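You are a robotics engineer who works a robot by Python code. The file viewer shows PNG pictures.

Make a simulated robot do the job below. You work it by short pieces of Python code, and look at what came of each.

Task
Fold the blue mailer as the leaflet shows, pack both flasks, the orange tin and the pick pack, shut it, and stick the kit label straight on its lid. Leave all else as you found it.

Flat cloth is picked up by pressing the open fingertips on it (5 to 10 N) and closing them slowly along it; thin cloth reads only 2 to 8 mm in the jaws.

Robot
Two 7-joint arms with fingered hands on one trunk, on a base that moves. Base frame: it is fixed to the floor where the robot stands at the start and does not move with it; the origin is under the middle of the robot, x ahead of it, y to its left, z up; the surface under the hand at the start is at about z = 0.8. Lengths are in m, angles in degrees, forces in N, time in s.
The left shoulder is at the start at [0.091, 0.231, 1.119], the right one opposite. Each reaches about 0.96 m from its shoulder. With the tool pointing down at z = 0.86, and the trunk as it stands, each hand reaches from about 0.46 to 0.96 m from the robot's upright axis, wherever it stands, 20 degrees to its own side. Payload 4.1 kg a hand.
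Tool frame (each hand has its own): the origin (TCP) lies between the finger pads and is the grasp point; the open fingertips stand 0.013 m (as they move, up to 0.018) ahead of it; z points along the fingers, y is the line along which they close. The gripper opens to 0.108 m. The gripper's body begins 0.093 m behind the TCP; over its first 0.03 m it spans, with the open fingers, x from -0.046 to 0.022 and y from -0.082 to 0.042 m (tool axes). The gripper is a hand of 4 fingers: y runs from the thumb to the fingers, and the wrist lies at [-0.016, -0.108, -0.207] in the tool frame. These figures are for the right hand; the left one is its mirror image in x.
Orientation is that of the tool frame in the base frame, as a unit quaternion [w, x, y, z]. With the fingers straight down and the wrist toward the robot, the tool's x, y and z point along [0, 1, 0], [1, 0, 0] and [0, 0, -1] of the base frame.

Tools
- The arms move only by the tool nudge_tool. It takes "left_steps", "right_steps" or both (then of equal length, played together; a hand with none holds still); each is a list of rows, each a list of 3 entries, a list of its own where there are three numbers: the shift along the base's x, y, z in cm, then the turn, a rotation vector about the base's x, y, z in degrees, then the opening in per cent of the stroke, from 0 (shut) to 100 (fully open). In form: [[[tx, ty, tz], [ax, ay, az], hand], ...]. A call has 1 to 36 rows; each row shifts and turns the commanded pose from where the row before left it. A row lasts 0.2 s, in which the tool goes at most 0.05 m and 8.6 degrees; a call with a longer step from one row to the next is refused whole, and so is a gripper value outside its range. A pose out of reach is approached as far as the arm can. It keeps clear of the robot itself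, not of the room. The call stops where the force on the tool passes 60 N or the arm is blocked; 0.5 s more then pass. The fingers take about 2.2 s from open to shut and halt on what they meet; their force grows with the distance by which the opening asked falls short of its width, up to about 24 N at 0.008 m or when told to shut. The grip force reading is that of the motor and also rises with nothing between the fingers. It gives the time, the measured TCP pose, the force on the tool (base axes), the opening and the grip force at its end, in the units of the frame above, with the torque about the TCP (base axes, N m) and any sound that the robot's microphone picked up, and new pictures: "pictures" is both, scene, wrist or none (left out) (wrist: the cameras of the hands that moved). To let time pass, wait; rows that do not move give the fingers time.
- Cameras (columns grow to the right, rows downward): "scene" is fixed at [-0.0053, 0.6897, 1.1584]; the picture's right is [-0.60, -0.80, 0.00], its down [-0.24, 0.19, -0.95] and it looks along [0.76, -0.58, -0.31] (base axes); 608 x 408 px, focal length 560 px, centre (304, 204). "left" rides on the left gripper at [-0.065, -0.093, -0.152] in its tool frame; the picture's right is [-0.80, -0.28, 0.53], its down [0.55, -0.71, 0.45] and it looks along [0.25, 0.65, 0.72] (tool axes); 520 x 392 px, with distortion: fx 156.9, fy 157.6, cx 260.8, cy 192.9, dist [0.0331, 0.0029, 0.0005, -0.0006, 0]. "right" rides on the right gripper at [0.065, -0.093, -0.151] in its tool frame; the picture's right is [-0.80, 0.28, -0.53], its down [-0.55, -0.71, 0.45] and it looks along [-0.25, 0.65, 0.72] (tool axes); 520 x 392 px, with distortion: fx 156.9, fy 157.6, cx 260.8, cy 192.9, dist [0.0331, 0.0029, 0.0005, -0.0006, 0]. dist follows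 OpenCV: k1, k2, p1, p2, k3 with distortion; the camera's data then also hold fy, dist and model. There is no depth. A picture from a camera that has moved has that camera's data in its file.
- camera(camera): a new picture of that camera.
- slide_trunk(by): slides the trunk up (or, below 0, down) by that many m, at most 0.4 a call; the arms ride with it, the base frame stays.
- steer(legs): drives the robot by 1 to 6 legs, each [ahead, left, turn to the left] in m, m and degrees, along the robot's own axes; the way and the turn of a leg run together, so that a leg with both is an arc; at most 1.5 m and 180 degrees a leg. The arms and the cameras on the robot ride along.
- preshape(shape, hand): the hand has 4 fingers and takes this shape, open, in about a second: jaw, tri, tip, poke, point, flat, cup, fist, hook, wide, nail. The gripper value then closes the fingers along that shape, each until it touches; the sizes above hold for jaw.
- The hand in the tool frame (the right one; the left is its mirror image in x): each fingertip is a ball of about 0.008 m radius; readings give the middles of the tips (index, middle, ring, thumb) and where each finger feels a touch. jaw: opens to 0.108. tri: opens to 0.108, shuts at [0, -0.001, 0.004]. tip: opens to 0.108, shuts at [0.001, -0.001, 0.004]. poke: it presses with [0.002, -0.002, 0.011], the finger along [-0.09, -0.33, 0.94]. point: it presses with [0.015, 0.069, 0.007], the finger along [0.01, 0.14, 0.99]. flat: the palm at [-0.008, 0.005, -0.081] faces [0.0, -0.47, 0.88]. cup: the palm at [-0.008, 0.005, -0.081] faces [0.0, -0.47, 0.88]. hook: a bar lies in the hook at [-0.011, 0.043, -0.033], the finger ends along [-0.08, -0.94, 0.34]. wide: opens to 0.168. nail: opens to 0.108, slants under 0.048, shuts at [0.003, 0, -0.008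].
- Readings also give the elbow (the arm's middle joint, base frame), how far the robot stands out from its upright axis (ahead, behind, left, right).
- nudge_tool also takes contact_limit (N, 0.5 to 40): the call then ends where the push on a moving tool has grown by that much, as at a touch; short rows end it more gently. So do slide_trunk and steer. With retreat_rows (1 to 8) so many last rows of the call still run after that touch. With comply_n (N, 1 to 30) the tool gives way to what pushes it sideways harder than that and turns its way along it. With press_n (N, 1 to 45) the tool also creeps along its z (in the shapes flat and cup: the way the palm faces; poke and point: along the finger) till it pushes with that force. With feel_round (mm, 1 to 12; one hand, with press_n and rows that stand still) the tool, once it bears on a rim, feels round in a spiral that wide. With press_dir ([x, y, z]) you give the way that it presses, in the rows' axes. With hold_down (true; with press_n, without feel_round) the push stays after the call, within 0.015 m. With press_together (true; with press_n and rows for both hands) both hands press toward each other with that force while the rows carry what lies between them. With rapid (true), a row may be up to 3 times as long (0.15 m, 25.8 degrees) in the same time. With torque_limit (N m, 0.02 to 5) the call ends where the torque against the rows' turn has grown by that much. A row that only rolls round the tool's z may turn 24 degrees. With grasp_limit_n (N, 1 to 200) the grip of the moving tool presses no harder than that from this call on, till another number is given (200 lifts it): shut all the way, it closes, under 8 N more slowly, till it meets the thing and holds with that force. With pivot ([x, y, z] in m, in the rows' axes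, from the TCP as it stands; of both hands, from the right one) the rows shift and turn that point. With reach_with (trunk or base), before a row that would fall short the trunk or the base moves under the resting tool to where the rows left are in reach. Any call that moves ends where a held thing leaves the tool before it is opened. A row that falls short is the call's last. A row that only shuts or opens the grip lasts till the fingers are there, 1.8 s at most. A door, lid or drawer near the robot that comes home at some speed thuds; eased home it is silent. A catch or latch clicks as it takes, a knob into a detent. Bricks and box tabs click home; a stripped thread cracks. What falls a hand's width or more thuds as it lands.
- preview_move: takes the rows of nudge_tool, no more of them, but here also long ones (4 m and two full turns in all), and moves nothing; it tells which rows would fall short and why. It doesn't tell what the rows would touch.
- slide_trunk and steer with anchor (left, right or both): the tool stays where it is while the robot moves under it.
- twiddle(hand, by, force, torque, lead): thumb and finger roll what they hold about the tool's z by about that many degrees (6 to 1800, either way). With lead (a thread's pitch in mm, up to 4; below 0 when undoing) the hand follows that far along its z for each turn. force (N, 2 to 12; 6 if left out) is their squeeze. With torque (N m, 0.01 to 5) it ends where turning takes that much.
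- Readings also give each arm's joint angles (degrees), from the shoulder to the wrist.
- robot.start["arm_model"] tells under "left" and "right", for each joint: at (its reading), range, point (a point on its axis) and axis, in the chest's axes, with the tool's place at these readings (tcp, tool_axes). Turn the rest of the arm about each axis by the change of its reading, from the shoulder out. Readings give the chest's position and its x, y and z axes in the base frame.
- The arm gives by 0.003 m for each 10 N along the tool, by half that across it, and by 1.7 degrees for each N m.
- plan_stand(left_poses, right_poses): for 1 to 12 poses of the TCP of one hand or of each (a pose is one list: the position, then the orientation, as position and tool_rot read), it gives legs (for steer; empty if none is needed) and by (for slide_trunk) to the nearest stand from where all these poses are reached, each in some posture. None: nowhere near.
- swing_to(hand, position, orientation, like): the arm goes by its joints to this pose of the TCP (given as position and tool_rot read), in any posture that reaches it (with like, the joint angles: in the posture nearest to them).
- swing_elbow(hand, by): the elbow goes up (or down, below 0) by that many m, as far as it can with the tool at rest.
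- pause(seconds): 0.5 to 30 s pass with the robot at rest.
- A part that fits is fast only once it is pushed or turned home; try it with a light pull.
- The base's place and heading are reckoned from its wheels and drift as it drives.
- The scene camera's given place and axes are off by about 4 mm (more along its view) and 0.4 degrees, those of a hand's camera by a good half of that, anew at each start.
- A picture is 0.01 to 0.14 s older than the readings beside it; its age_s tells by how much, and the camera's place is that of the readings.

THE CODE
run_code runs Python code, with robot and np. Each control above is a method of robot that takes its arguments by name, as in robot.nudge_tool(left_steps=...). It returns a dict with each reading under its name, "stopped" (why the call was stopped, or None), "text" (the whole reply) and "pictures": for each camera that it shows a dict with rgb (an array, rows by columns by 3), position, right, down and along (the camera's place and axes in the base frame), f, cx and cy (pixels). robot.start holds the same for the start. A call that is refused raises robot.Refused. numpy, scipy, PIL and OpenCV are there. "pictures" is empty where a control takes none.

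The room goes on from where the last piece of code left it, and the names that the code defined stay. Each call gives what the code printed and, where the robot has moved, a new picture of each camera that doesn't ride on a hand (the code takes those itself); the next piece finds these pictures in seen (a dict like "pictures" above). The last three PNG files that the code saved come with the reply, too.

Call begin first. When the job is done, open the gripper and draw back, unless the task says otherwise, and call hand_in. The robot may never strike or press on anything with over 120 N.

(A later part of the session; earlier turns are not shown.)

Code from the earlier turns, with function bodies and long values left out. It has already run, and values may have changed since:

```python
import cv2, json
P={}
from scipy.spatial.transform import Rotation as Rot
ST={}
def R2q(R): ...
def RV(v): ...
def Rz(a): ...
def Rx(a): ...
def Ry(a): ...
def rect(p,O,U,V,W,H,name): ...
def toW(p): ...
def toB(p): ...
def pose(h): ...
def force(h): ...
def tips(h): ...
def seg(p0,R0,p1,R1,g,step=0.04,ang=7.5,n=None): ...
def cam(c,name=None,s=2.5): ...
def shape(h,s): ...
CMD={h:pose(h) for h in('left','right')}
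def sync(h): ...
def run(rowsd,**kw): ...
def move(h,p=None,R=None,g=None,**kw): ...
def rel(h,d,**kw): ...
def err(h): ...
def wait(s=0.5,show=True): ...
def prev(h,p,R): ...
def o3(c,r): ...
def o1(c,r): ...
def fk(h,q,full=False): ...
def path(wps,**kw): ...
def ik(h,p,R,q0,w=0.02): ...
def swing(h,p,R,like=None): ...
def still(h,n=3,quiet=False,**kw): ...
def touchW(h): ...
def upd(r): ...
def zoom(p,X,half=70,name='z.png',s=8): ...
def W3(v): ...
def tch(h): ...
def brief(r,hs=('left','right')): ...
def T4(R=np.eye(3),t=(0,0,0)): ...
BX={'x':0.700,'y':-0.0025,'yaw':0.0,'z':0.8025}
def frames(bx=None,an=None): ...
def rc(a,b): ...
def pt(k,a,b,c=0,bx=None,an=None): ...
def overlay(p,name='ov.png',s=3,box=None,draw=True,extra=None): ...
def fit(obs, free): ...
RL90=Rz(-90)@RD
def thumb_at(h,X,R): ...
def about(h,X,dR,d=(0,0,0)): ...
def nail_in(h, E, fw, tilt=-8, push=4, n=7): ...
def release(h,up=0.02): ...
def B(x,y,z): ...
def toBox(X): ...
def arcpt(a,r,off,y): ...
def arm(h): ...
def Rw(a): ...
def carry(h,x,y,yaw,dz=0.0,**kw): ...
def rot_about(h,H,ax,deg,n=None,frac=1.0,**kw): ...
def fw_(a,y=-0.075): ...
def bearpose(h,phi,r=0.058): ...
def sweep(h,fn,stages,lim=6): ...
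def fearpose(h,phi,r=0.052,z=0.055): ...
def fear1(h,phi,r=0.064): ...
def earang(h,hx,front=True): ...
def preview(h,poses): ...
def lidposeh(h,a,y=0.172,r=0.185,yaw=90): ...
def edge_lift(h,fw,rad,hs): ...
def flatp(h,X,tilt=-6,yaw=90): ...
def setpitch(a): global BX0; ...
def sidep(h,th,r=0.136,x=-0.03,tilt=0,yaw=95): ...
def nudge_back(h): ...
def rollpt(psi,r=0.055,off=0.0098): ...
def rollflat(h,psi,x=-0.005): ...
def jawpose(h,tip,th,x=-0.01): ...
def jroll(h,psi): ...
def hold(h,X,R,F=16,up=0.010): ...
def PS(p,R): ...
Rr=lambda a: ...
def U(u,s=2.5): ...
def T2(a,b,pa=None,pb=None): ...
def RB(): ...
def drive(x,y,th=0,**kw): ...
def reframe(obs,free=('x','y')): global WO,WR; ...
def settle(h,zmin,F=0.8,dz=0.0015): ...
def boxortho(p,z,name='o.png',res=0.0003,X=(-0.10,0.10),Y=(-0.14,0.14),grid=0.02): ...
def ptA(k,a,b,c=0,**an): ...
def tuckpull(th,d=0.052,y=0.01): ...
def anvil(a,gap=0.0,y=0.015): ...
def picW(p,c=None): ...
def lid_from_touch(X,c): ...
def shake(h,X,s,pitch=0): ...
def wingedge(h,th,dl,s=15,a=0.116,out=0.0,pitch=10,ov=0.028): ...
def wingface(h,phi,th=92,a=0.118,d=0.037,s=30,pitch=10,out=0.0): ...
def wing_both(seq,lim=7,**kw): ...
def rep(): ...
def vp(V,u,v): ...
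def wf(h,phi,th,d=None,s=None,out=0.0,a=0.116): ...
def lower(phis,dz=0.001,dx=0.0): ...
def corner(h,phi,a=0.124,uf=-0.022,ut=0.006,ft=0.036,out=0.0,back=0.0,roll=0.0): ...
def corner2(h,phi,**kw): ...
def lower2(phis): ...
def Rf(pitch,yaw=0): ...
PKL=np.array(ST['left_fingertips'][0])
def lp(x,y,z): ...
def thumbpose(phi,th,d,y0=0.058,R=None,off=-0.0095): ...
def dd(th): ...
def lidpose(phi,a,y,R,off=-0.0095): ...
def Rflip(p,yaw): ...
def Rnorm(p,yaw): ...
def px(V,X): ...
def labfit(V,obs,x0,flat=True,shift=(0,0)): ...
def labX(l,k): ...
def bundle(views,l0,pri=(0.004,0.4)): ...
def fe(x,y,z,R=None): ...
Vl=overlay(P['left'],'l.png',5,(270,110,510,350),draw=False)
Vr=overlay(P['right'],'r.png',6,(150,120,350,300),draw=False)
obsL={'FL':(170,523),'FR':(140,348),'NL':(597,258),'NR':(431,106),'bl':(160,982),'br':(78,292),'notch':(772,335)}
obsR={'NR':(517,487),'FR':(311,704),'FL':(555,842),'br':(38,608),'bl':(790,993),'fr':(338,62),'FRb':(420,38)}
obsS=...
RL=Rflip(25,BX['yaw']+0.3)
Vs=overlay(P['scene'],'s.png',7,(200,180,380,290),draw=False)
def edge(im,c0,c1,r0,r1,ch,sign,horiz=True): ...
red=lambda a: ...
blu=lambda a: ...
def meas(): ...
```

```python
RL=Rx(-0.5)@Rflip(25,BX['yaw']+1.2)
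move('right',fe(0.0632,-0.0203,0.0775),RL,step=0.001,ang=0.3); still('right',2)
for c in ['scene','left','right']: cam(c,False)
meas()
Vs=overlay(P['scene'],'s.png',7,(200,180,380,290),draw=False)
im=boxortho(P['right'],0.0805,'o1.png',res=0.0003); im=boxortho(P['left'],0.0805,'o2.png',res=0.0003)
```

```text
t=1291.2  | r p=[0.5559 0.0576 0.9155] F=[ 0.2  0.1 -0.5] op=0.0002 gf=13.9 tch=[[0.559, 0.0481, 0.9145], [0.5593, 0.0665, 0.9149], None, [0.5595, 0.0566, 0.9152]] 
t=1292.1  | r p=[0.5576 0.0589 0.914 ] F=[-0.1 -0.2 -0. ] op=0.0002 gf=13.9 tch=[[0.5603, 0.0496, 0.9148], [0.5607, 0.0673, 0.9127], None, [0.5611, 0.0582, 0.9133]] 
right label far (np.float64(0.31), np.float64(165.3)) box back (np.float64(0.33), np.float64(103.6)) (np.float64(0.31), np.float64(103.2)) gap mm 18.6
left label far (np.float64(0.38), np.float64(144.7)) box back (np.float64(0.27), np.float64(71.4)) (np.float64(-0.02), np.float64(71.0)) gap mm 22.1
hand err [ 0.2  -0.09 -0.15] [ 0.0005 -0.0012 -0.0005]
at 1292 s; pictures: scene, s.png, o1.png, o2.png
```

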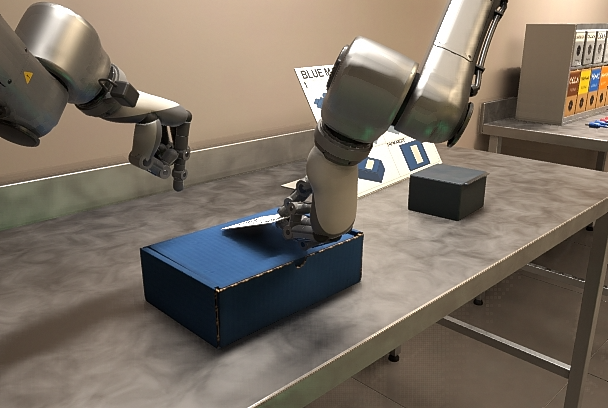

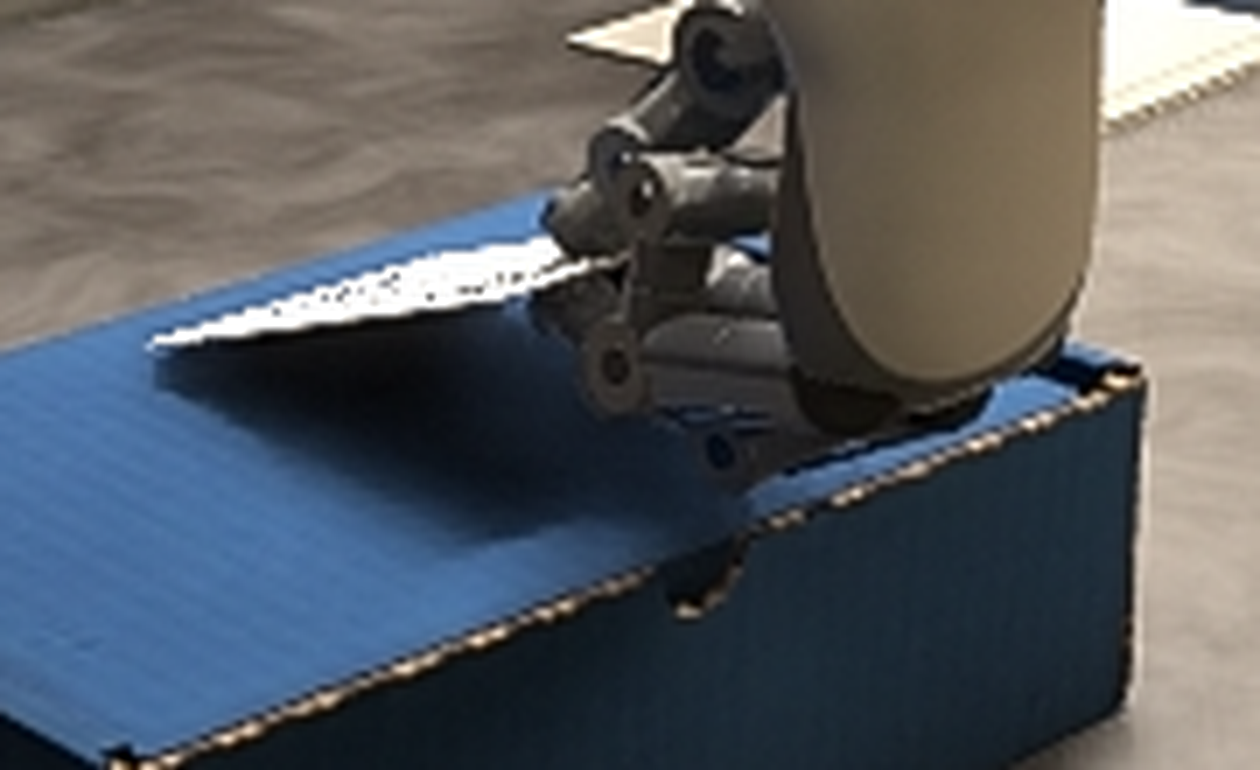

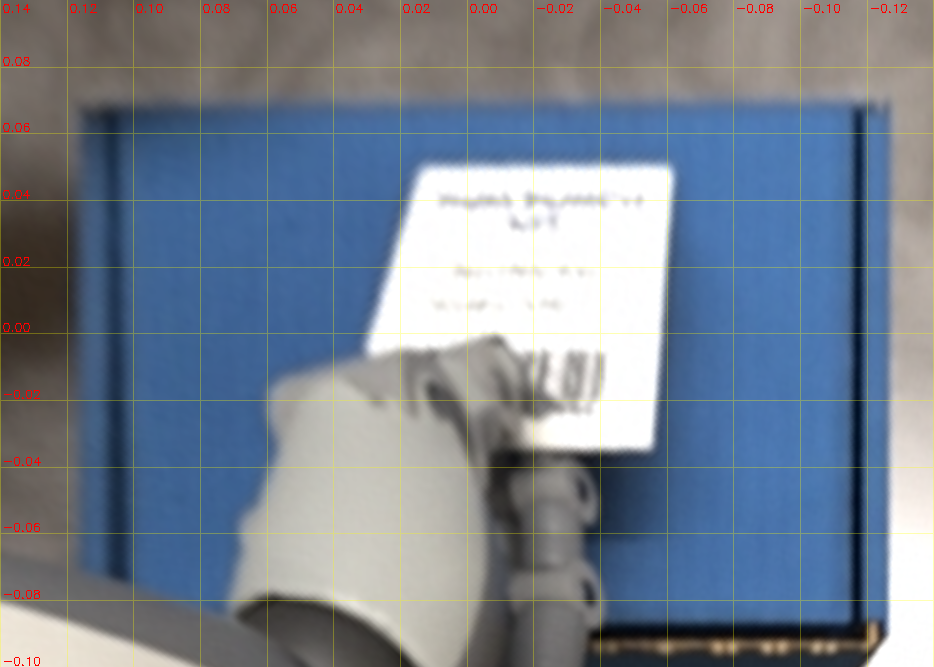

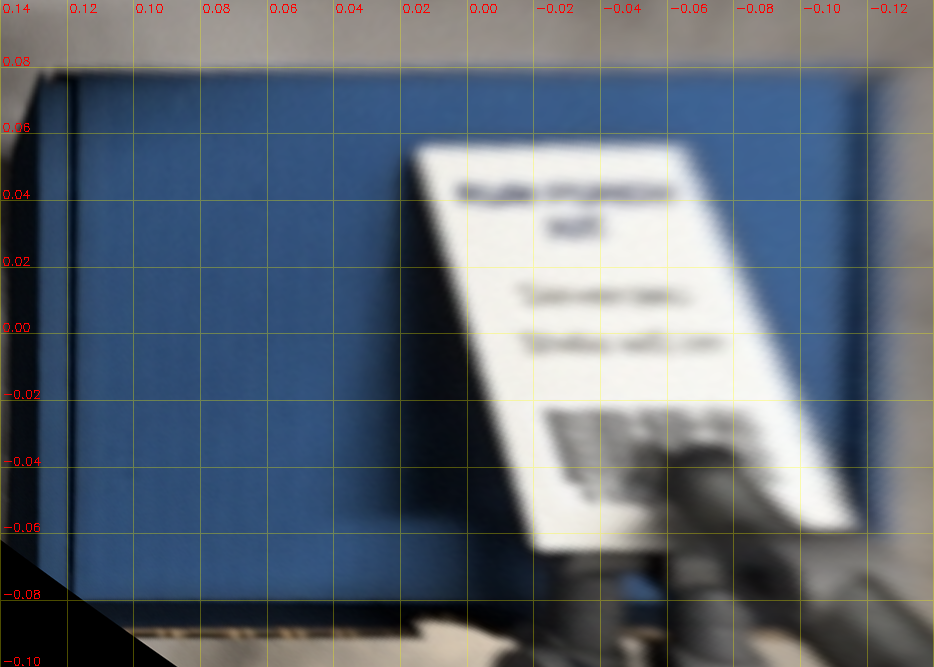

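```python
move('right',fe(0.0632,-0.0186,0.0745),RL,step=0.001,ang=0.3); still('right',2)
RL2=Rz(12)@Rx(-12)@RL90
def lp2(x,y,z): return B(x,y,z)-RL2@PKL
path({'left':[(lp2(0.050,-0.0203,0.125),RL2,None),(lp2(0.048,-0.0203,0.102),RL2,None)]},step=0.015); still('left',2)
for c in ['scene','left','right']: cam(c,False)
Vs=overlay(P['scene'],'s.png',7,(200,180,380,290),draw=False)
im=boxortho(P['right'],0.0805,'o1.png',res=0.0003); overlay(P['left'],'l.png',4,(220,110,520,350),draw=False)
```

```text
t=1293.4  | r p=[0.5568 0.0616 0.9127] F=[-0.5  0.4  0.3] op=0.0002 gf=13.8 tch=[[0.5605, 0.0516, 0.9118], [0.5595, 0.0706, 0.912], None, [0.5606, 0.0601, 0.9125]] 
t=1294.3  | r p=[0.5569 0.0616 0.9127] F=[-0.1 -0.   0.1] op=0.0002 gf=14.2 tch=[[0.5617, 0.0515, 0.9113], [0.5605, 0.0707, 0.9124], None, [0.5611, 0.0605, 0.9127]] 
t=1296.6  | l p=[0.6509 0.0624 0.903 ] F=[0.1 0.8 0.1] op=0.0002 gf=0.2 
t=1297.5  | l p=[0.6498 0.063  0.9024] F=[ 0.3  0.2 -0.1] op=0.0002 gf=0.1
at 1297 s; pictures: scene, s.png, o1.png, l.png
```

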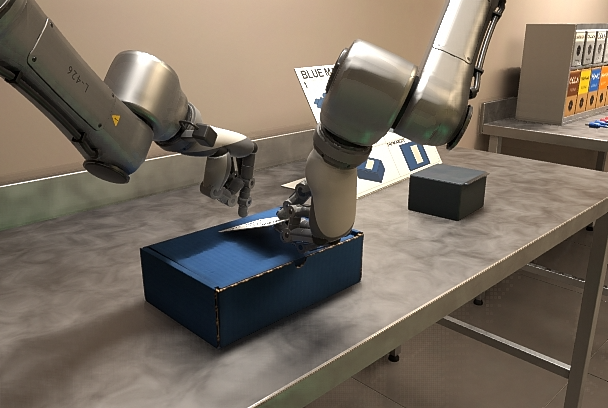

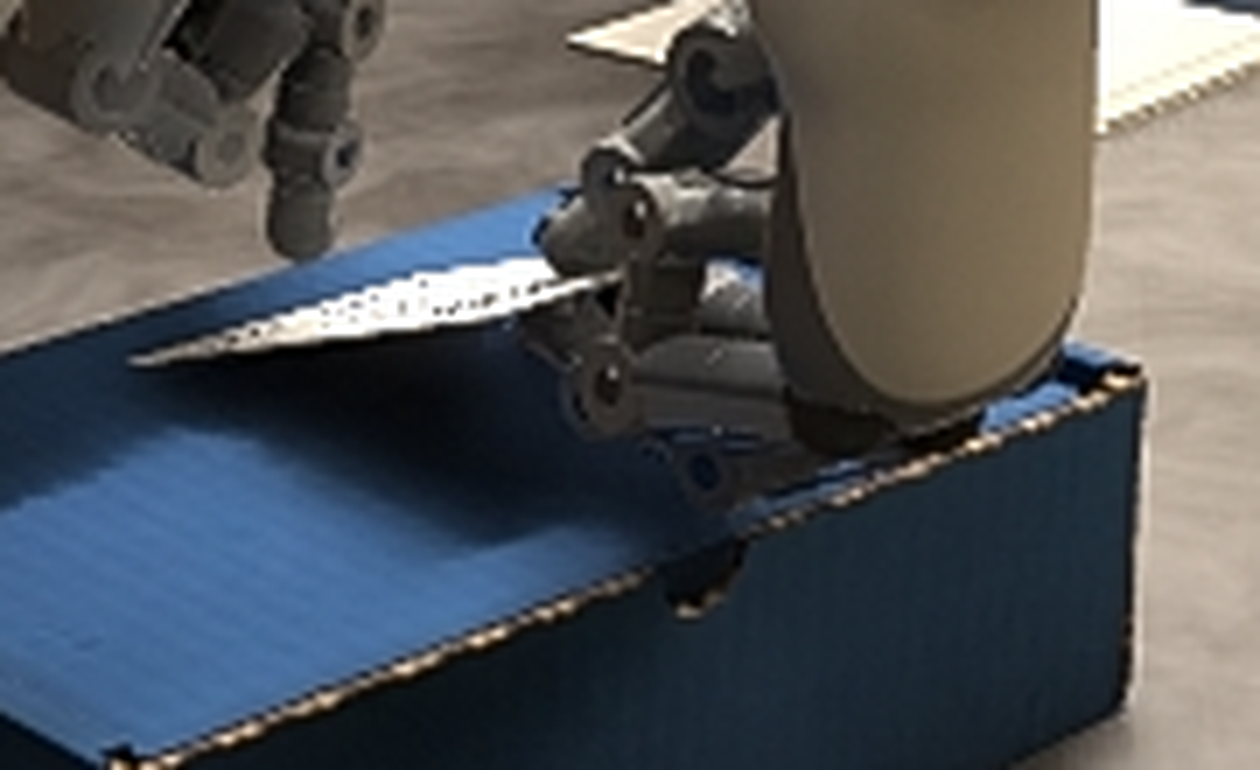

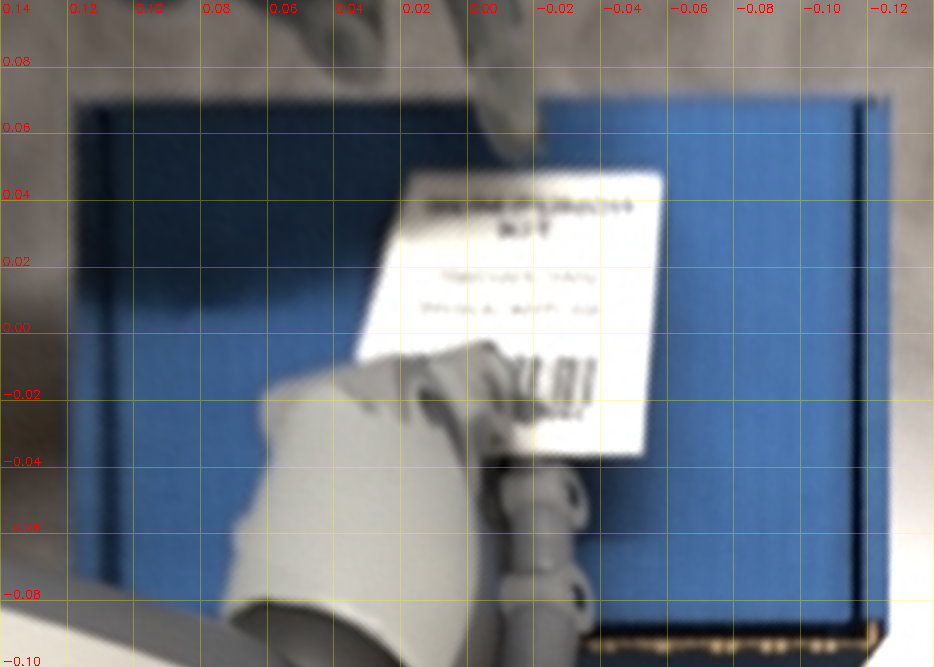

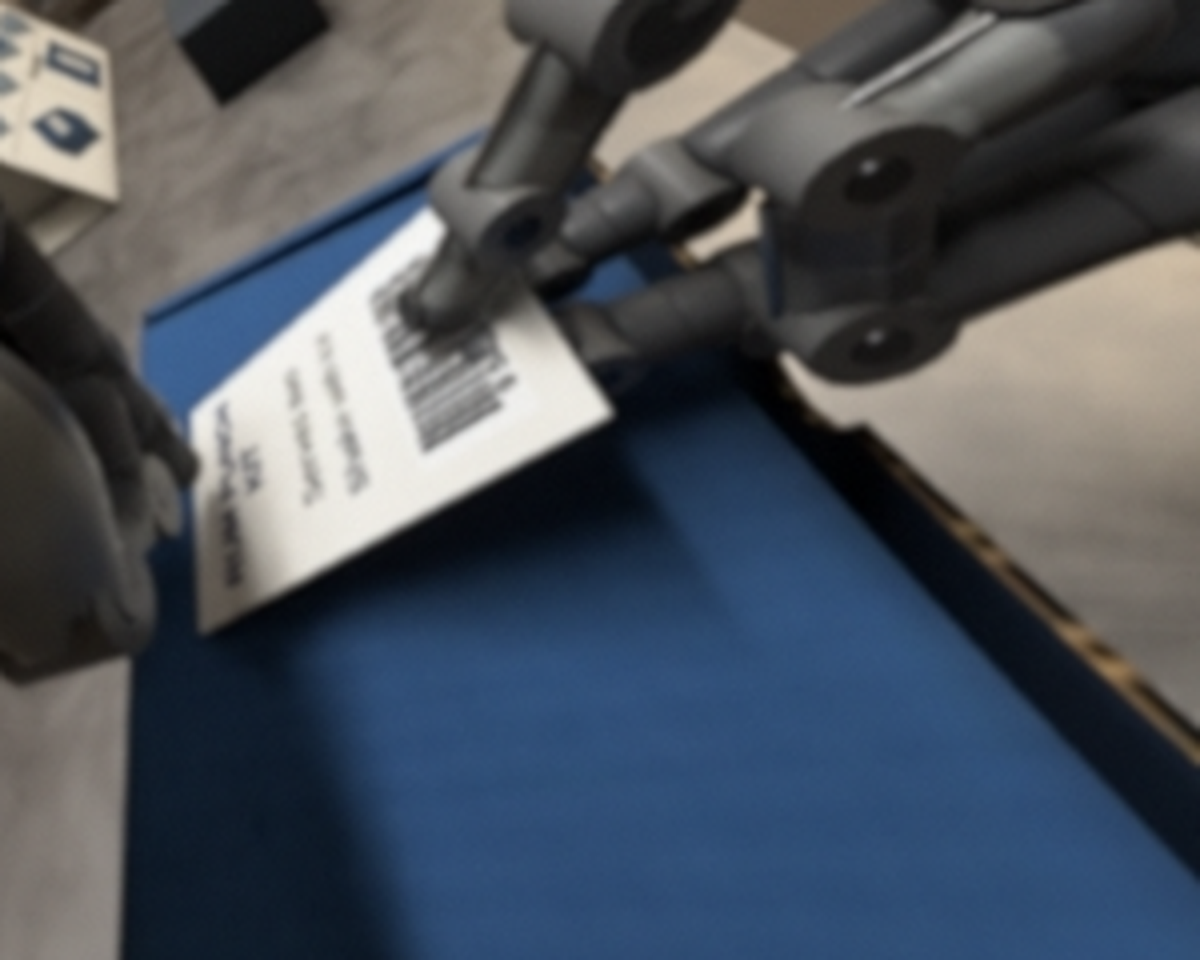

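```python
move('left',lp2(0.049,-0.0203,0.096),RL2,step=0.003)
for z in (0.094,0.0925,0.091,0.0895,0.088):
    move('left',lp2(0.049,-0.0203,z),RL2,quiet=True); r=still('left',2)
    if ST.get('left_touch') and r['left_mean force'][2]>0.5: break
still('left',4,press_n=2,hold_down=True,press_dir=[0,0,-1]); rep()
for c in ['scene','left','right']: cam(c,False)
Vs=overlay(P['scene'],'s.png',7,(200,180,380,290),draw=False)
im=boxortho(P['right'],0.0805,'o1.png',res=0.0003); overlay(P['left'],'l.png',4,(220,110,520,350),draw=False)
```

```text
t=1298.6  | l p=[0.6515 0.0627 0.896 ] F=[-1.2 -0.   0.3] op=0.0002 gf=0.1 
t=1300.3  | l p=[0.6514 0.0618 0.8941] F=[-0.3 -0.  -0.3] op=0.0002 gf=0.1 
t=1301.9  | l p=[0.6514 0.0631 0.8934] F=[0.2 0.1 0.1] op=0.0002 gf=0.0 
t=1303.5  | l p=[0.6504 0.0627 0.8914] F=[0.1 0.  0.2] op=0.0002 gf=0.0 tch=[[0.6464, 0.0565, 0.8801], None, None, None] 
t=1305.1  | l p=[0.6521 0.0619 0.8914] F=[ 0.3 -0.2  1.8] op=0.0002 gf=0.0 tch=[[0.6476, 0.0561, 0.8801], None, None, None] 
t=1306.4  | l p=[0.652  0.0617 0.8911] F=[0.5 0.6 1.7] op=0.0002 gf=0.0 tch=[[0.6486, 0.0533, 0.8801], None, None, None] 
[[array([ 0.046, -0.028,  0.08 ])], [array([-0.041, -0.029,  0.112]), array([-0.043, -0.01 ,  0.112]), array([-0.042, -0.021,  0.112])]] [1.4 0.8 2.1] [-0.6 -0.6  0.5]
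at 1306 s; pictures: scene, s.png, o1.png, l.png
```

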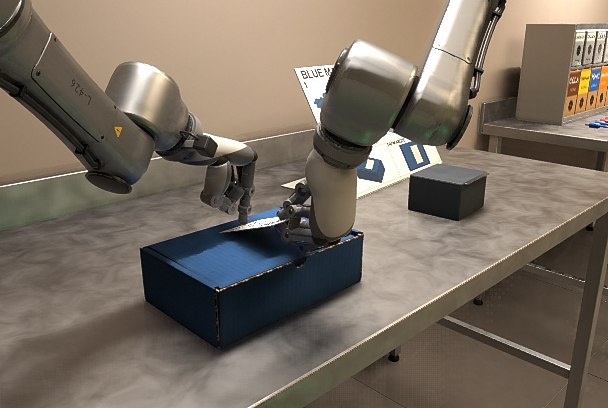

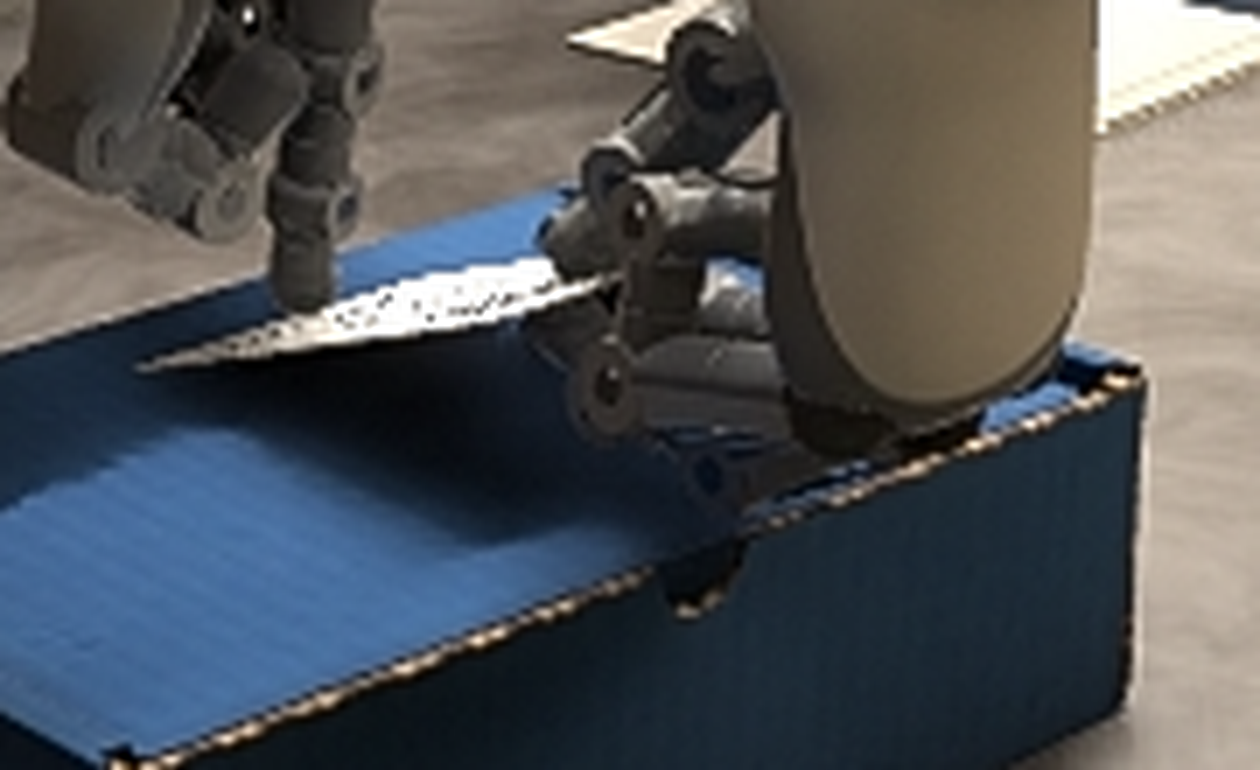

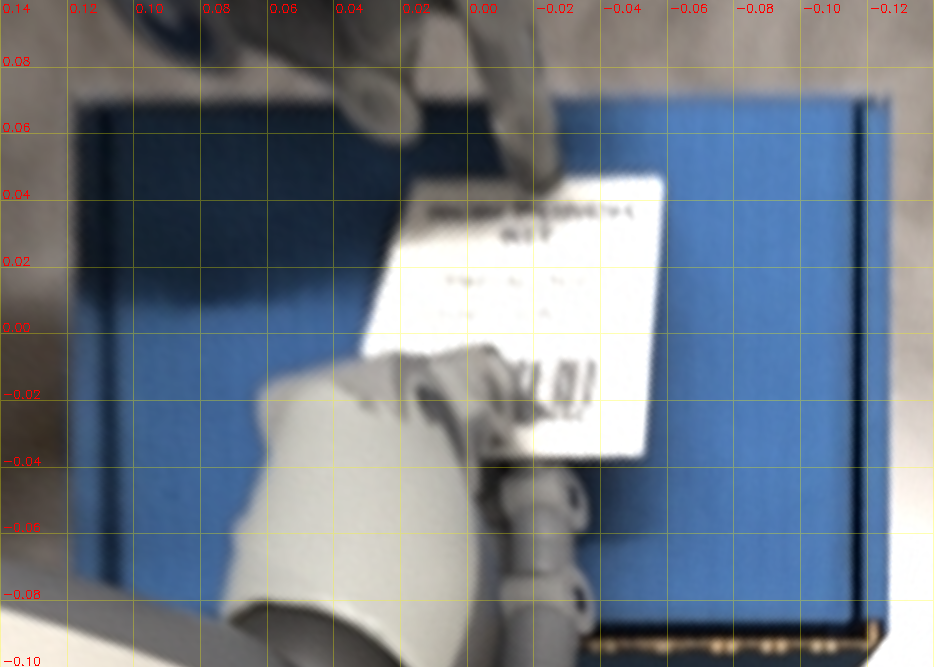

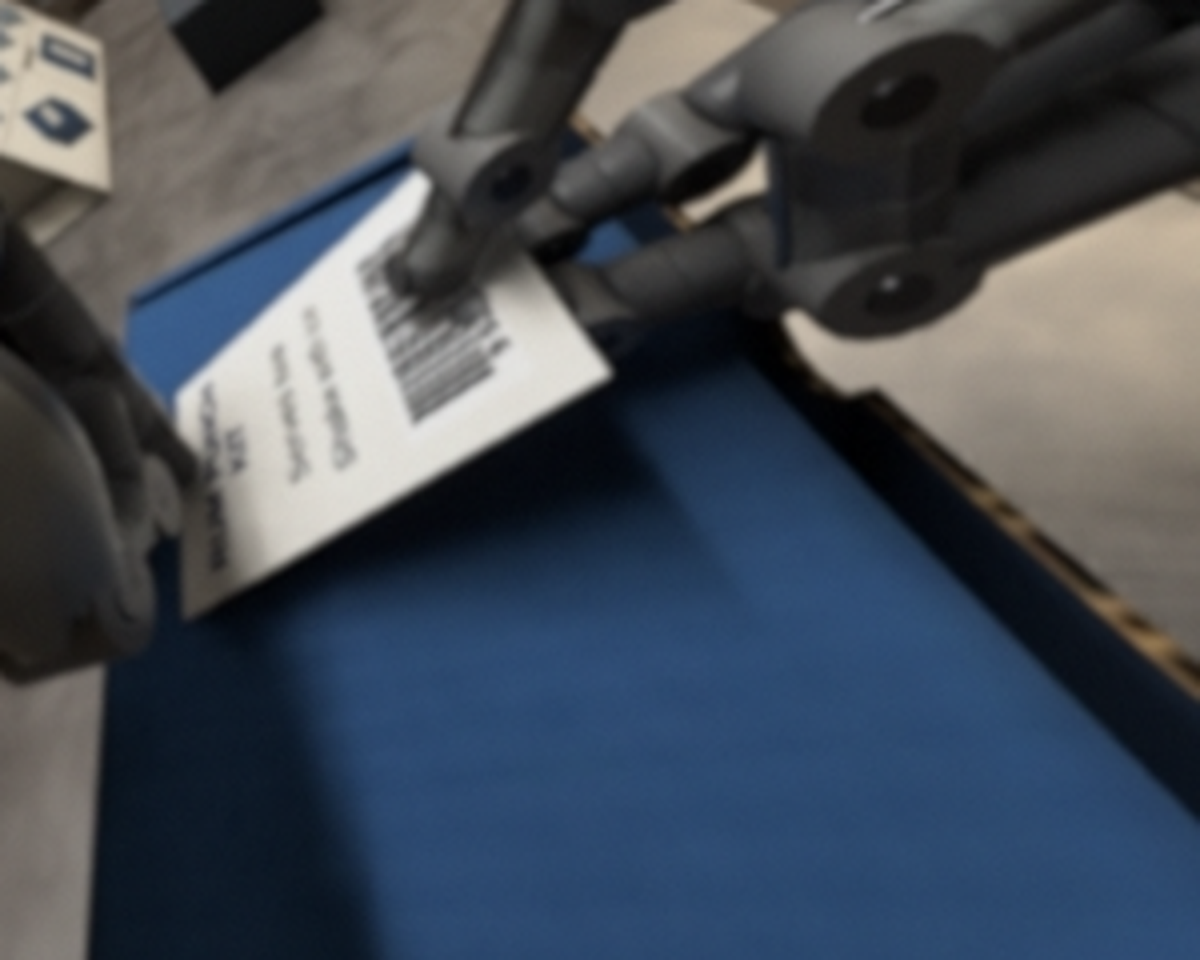

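```python
p,R=CMD['right']
r=move('right',p-R[:,1]*0.003,R,4); still('right',4); rep()
r=move('right',p-R[:,1]*0.006,R,9); still('right',3); rep()
im=boxortho(cam('right',False),0.0805,'o0.png',res=0.0003)
exb=Rz(BX['yaw'])@np.array([1.,0,0])
for k in range(5):
    r=rel('right',-0.005*exb,step=0.001); 
    if r['stopped']: break
rep()
for c in ['scene','left','right']: cam(c,False)
Vs=overlay(P['scene'],'s.png',7,(200,180,380,290),draw=False)
im=boxortho(P['right'],0.0805,'o1.png',res=0.0003)
```

```text
t=1307.1  | r p=[0.5583 0.0607 0.9148] F=[-0.3 -0.5 -0.3] op=0.0021 gf=0.0 tch=[[0.5621, 0.0517, 0.9147], None, None, [0.5611, 0.0596, 0.9137]] 
t=1308.8  | r p=[0.5578 0.0609 0.9135] F=[-0.1  0.2  0. ] op=0.0021 gf=0.1 
[[array([ 0.046, -0.027,  0.08 ])], None] [0.4 0.  2.6] [-0.1 -0.7 -0.4]
t=1309.4  | r p=[0.5608 0.0635 0.9164] F=[-0.4  0.2 -0.2] op=0.0055 gf=0.1 
t=1310.5  | r p=[0.5611 0.0632 0.9165] F=[-0.3  0.  -0.2] op=0.0062 gf=0.1 
[[array([ 0.046, -0.027,  0.08 ])], None] [ 1.3 -0.5  3.5] [-0.3  0.1 -0.2]
t=1312.0  | r p=[0.553  0.0608 0.916 ] F=[-0.1  0.5 -0.3] op=0.0114 gf=0.0 
t=1313.5  | r p=[0.5475 0.0612 0.9166] F=[ 0.2 -0.6 -0.2] op=0.0086 gf=0.1 
t=1314.9  | r p=[0.5445 0.062  0.9166] F=[ 0.1 -0.5 -0.3] op=0.0086 gf=0.1 
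t=1316.0  | r p=[0.5392 0.0614 0.9172] F=[-0.2  0.1 -0.5] op=0.0086 gf=0.1 
t=1317.5  | r p=[0.5346 0.0617 0.9166] F=[ 0.9 -0.1 -0.2] op=0.0086 gf=0.1 
[[array([ 0.044, -0.025,  0.078])], None] [0.4 1.5 1.3] [ 0.9 -0.1 -0.2]
at 1317 s; pictures: scene, o0.png, s.png, o1.png
```

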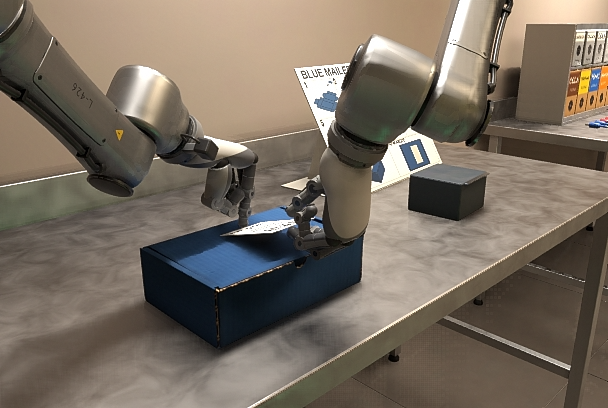

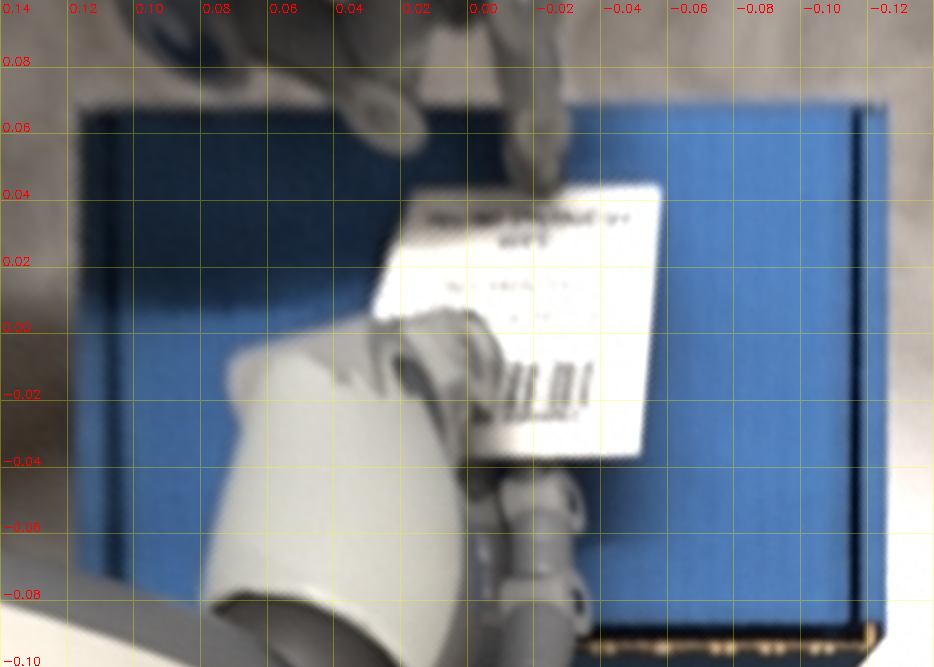

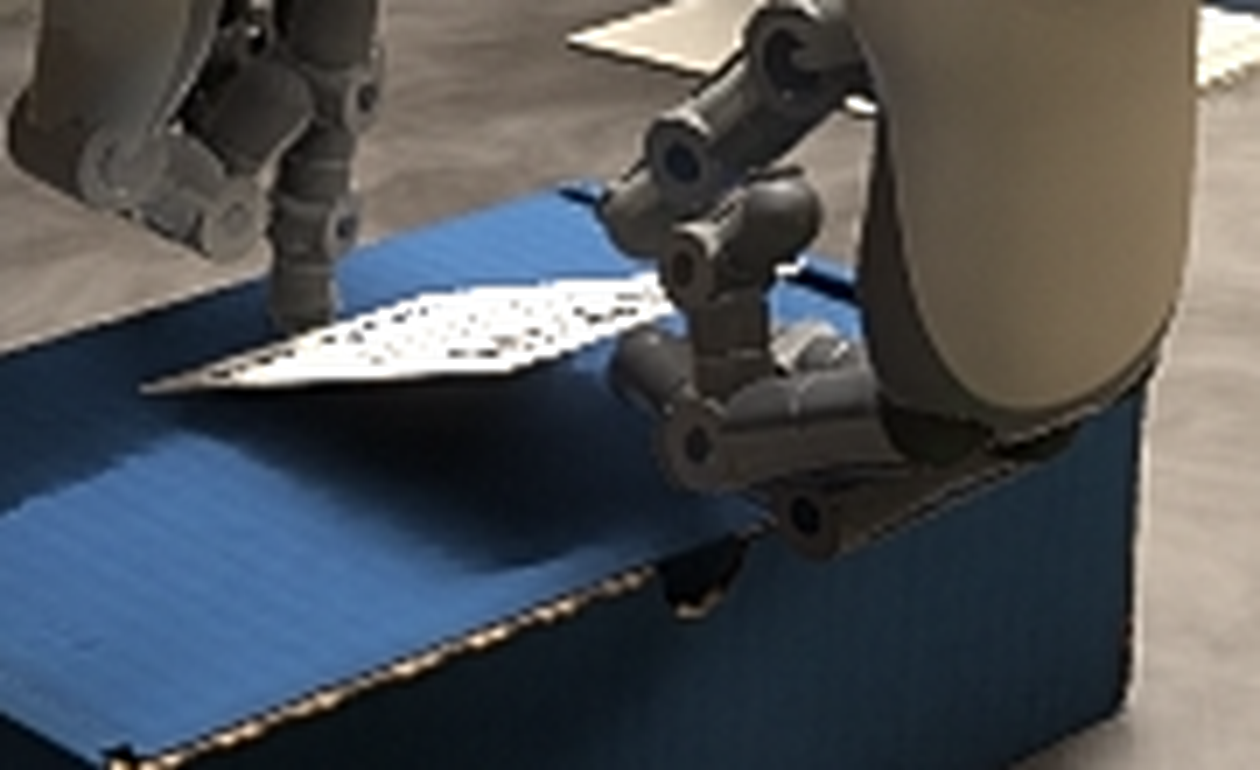

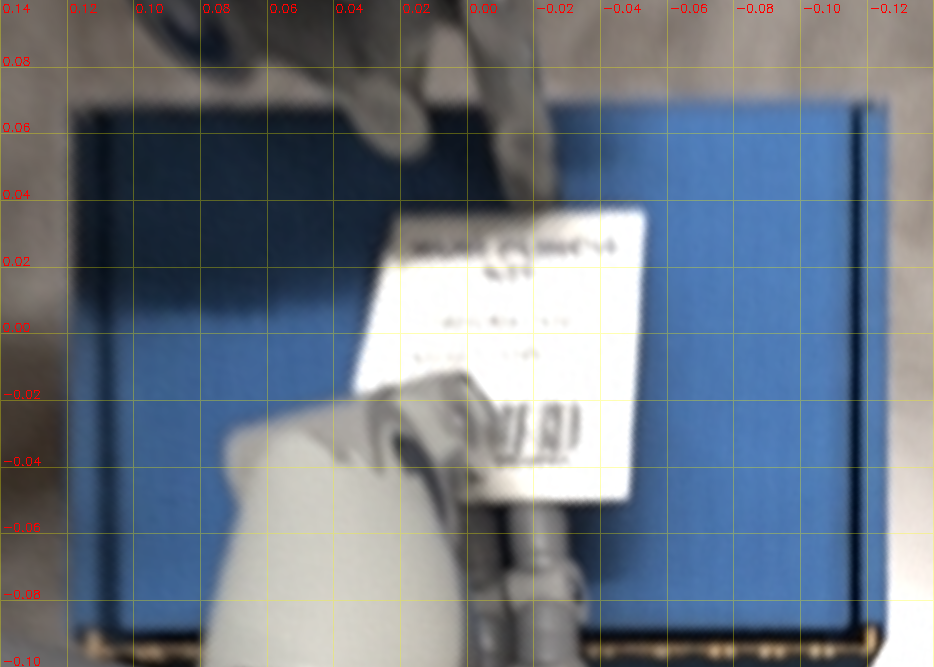

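```python
print(toBox(tips('right')[0]),toBox(tips('right')[1]),toBox(tips('left')[0]))
r=rel('right',0.016*exb+[0,0.003,0],step=0.002); rep()
print(toBox(tips('right')[0]),toBox(tips('right')[1]))
for c in ['scene','left','right']: cam(c,False)
Vs=overlay(P['scene'],'s.png',7,(200,180,380,290),draw=False)
im=boxortho(P['right'],0.0805,'o1.png',res=0.0003); overlay(P['left'],'l.png',4,(220,110,520,350),draw=False)
```

```text
[-0.069  -0.0281  0.1043] [-0.069  -0.0091  0.1043] [ 0.0446 -0.0208  0.084 ]
t=1319.6  | r p=[0.5494 0.0646 0.9165] F=[ 0.2 -0.5 -0.4] op=0.0086 gf=0.1 
[[array([ 0.046, -0.03 ,  0.078])], None] [0.  0.3 2.9] [ 0.2 -0.5 -0.4]
[-0.0542 -0.0253  0.1042] [-0.0543 -0.0063  0.1042]
at 1320 s; pictures: scene, s.png, o1.png, l.png
```

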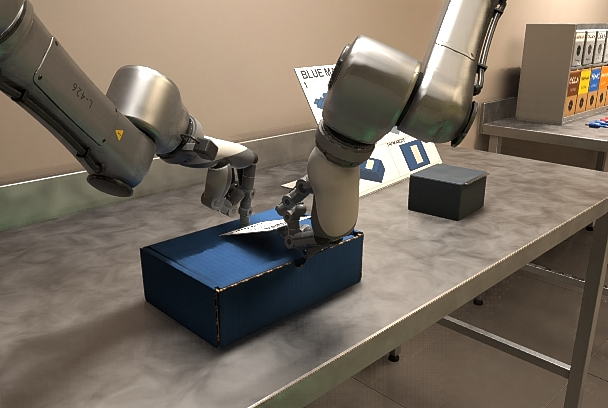

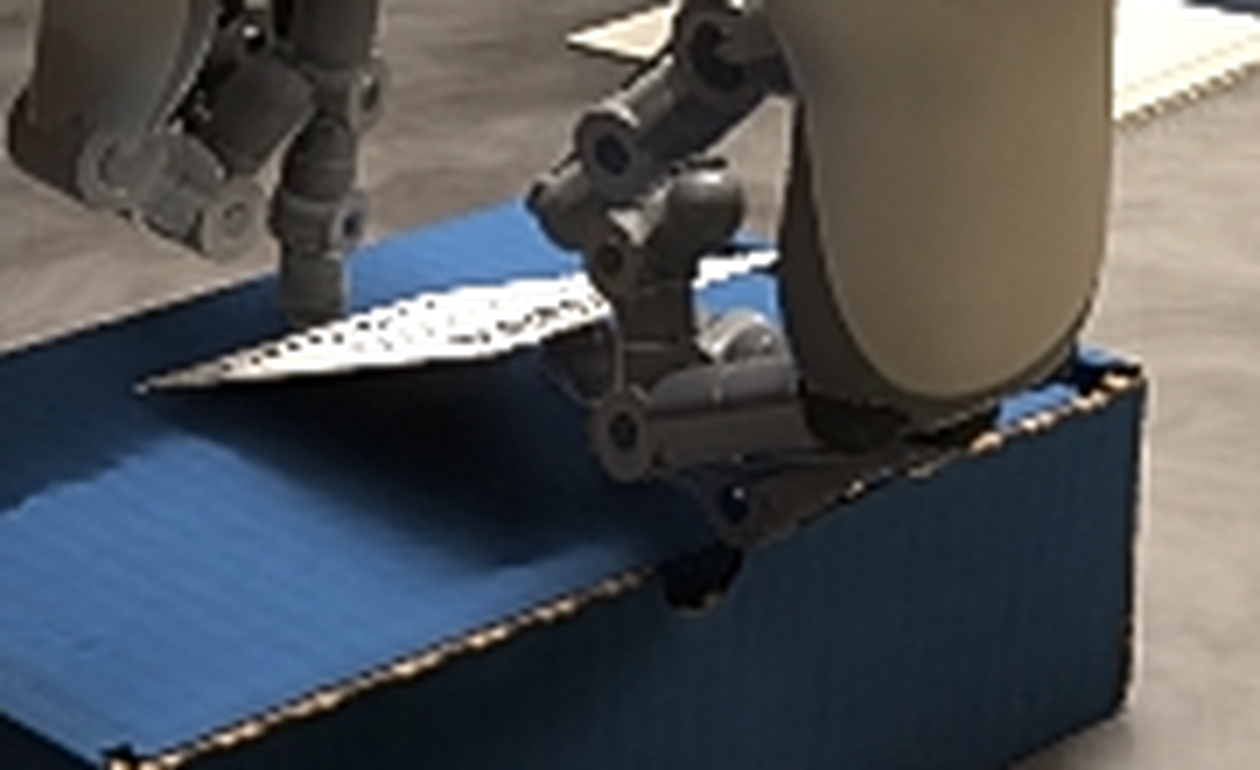

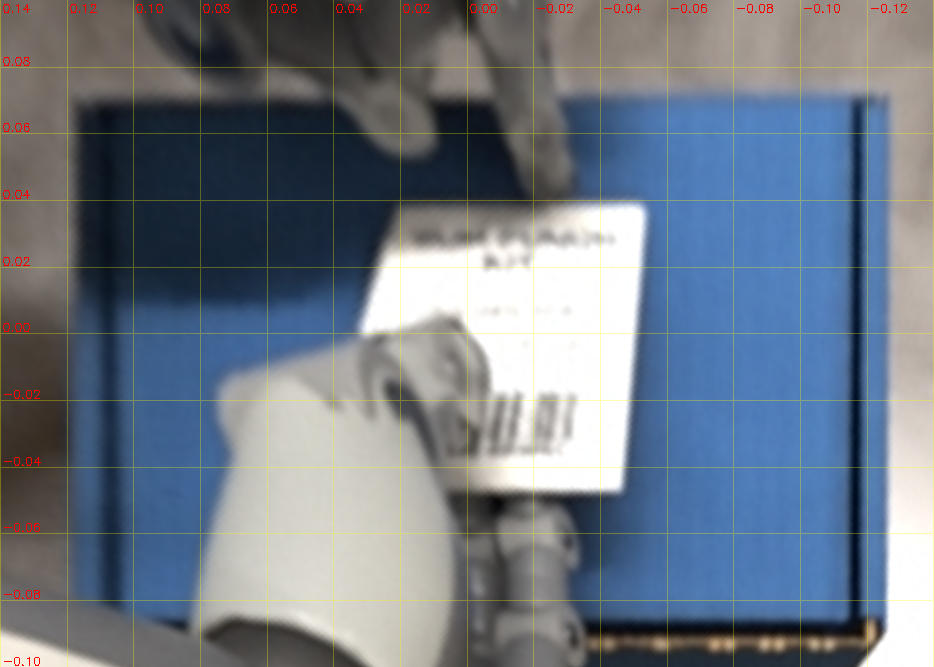

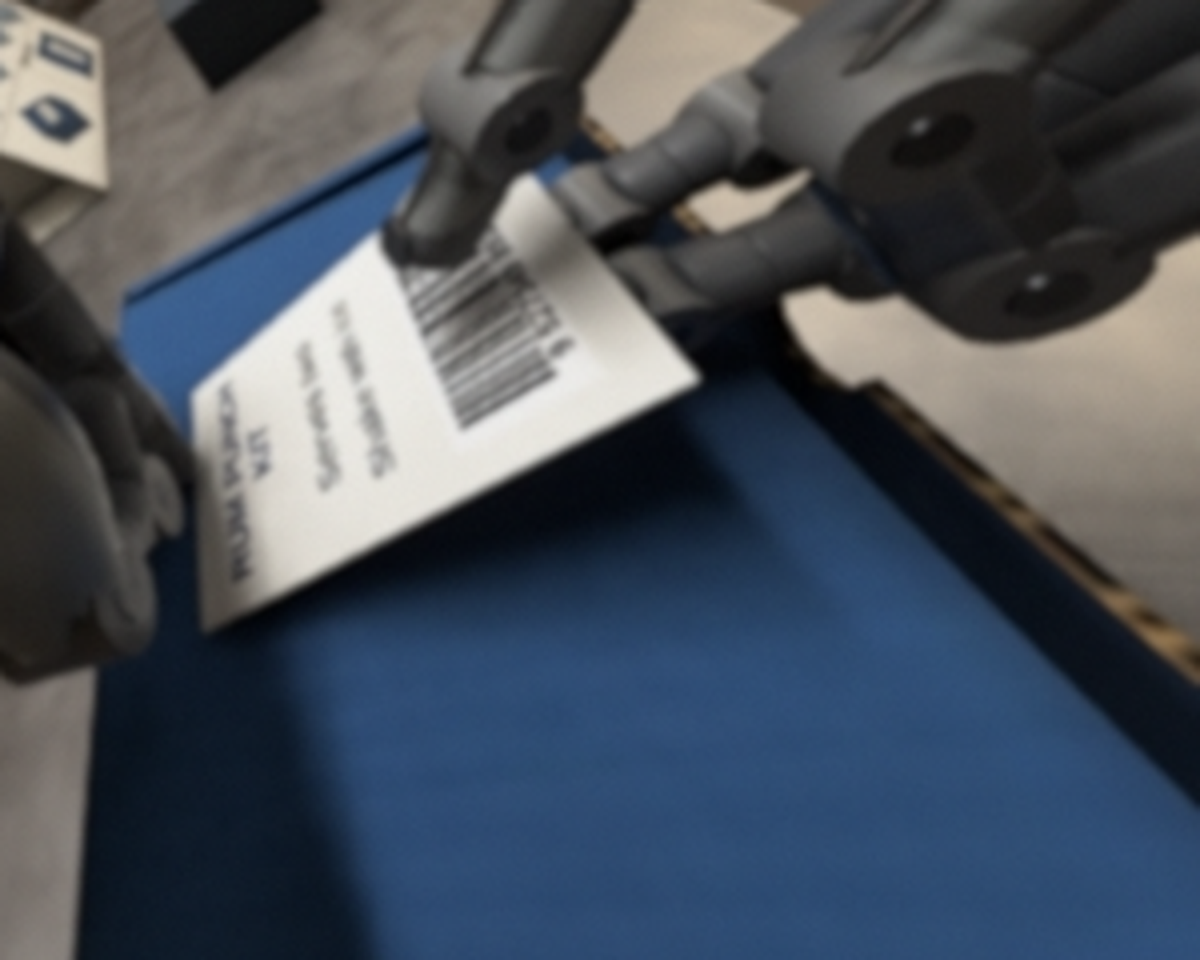

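```python
p,R=CMD['right']
move('right',p+R[:,1]*0.002+0.001*R[:,2],R,4,quiet=True); still('right',3,quiet=True)
move('right',p+R[:,1]*0.004+0.001*R[:,2],R,0,grasp_limit_n=10,quiet=True); still('right',6); rep()
release('left',0.005); move('left',B(0.085,0.06,0.15)-RL2@PKL,RL2,step=0.02); still('left',2,quiet=True)
for c in ['scene','left','right']: cam(c,False)
Vs=overlay(P['scene'],'s.png',7,(200,180,380,290),draw=False)
im=boxortho(P['right'],0.0805,'o1.png',res=0.0003); im=boxortho(P['left'],0.0805,'o2.png',res=0.0003)
```

```text
t=1323.6  | r p=[0.5505 0.0661 0.9117] F=[-0.   0.1  0. ] op=0.0000 gf=10.0 tch=[[0.5528, 0.0555, 0.9095], [0.5526, 0.0754, 0.909], None, [0.5535, 0.0653, 0.911]] 
[[array([ 0.046, -0.028,  0.076])], [array([-0.049, -0.026,  0.109]), array([-0.05 , -0.006,  0.109]), array([-0.049, -0.016,  0.111])]] [-0.8  1.3  2.4] [-0.1  0.1 -0.1]
t=1326.0  | l p=[0.6884 0.1433 0.9519] F=[ 0.7 -0.1 -0.4] op=0.0002 gf=0.1
at 1327 s; pictures: scene, s.png, o1.png, o2.png
```

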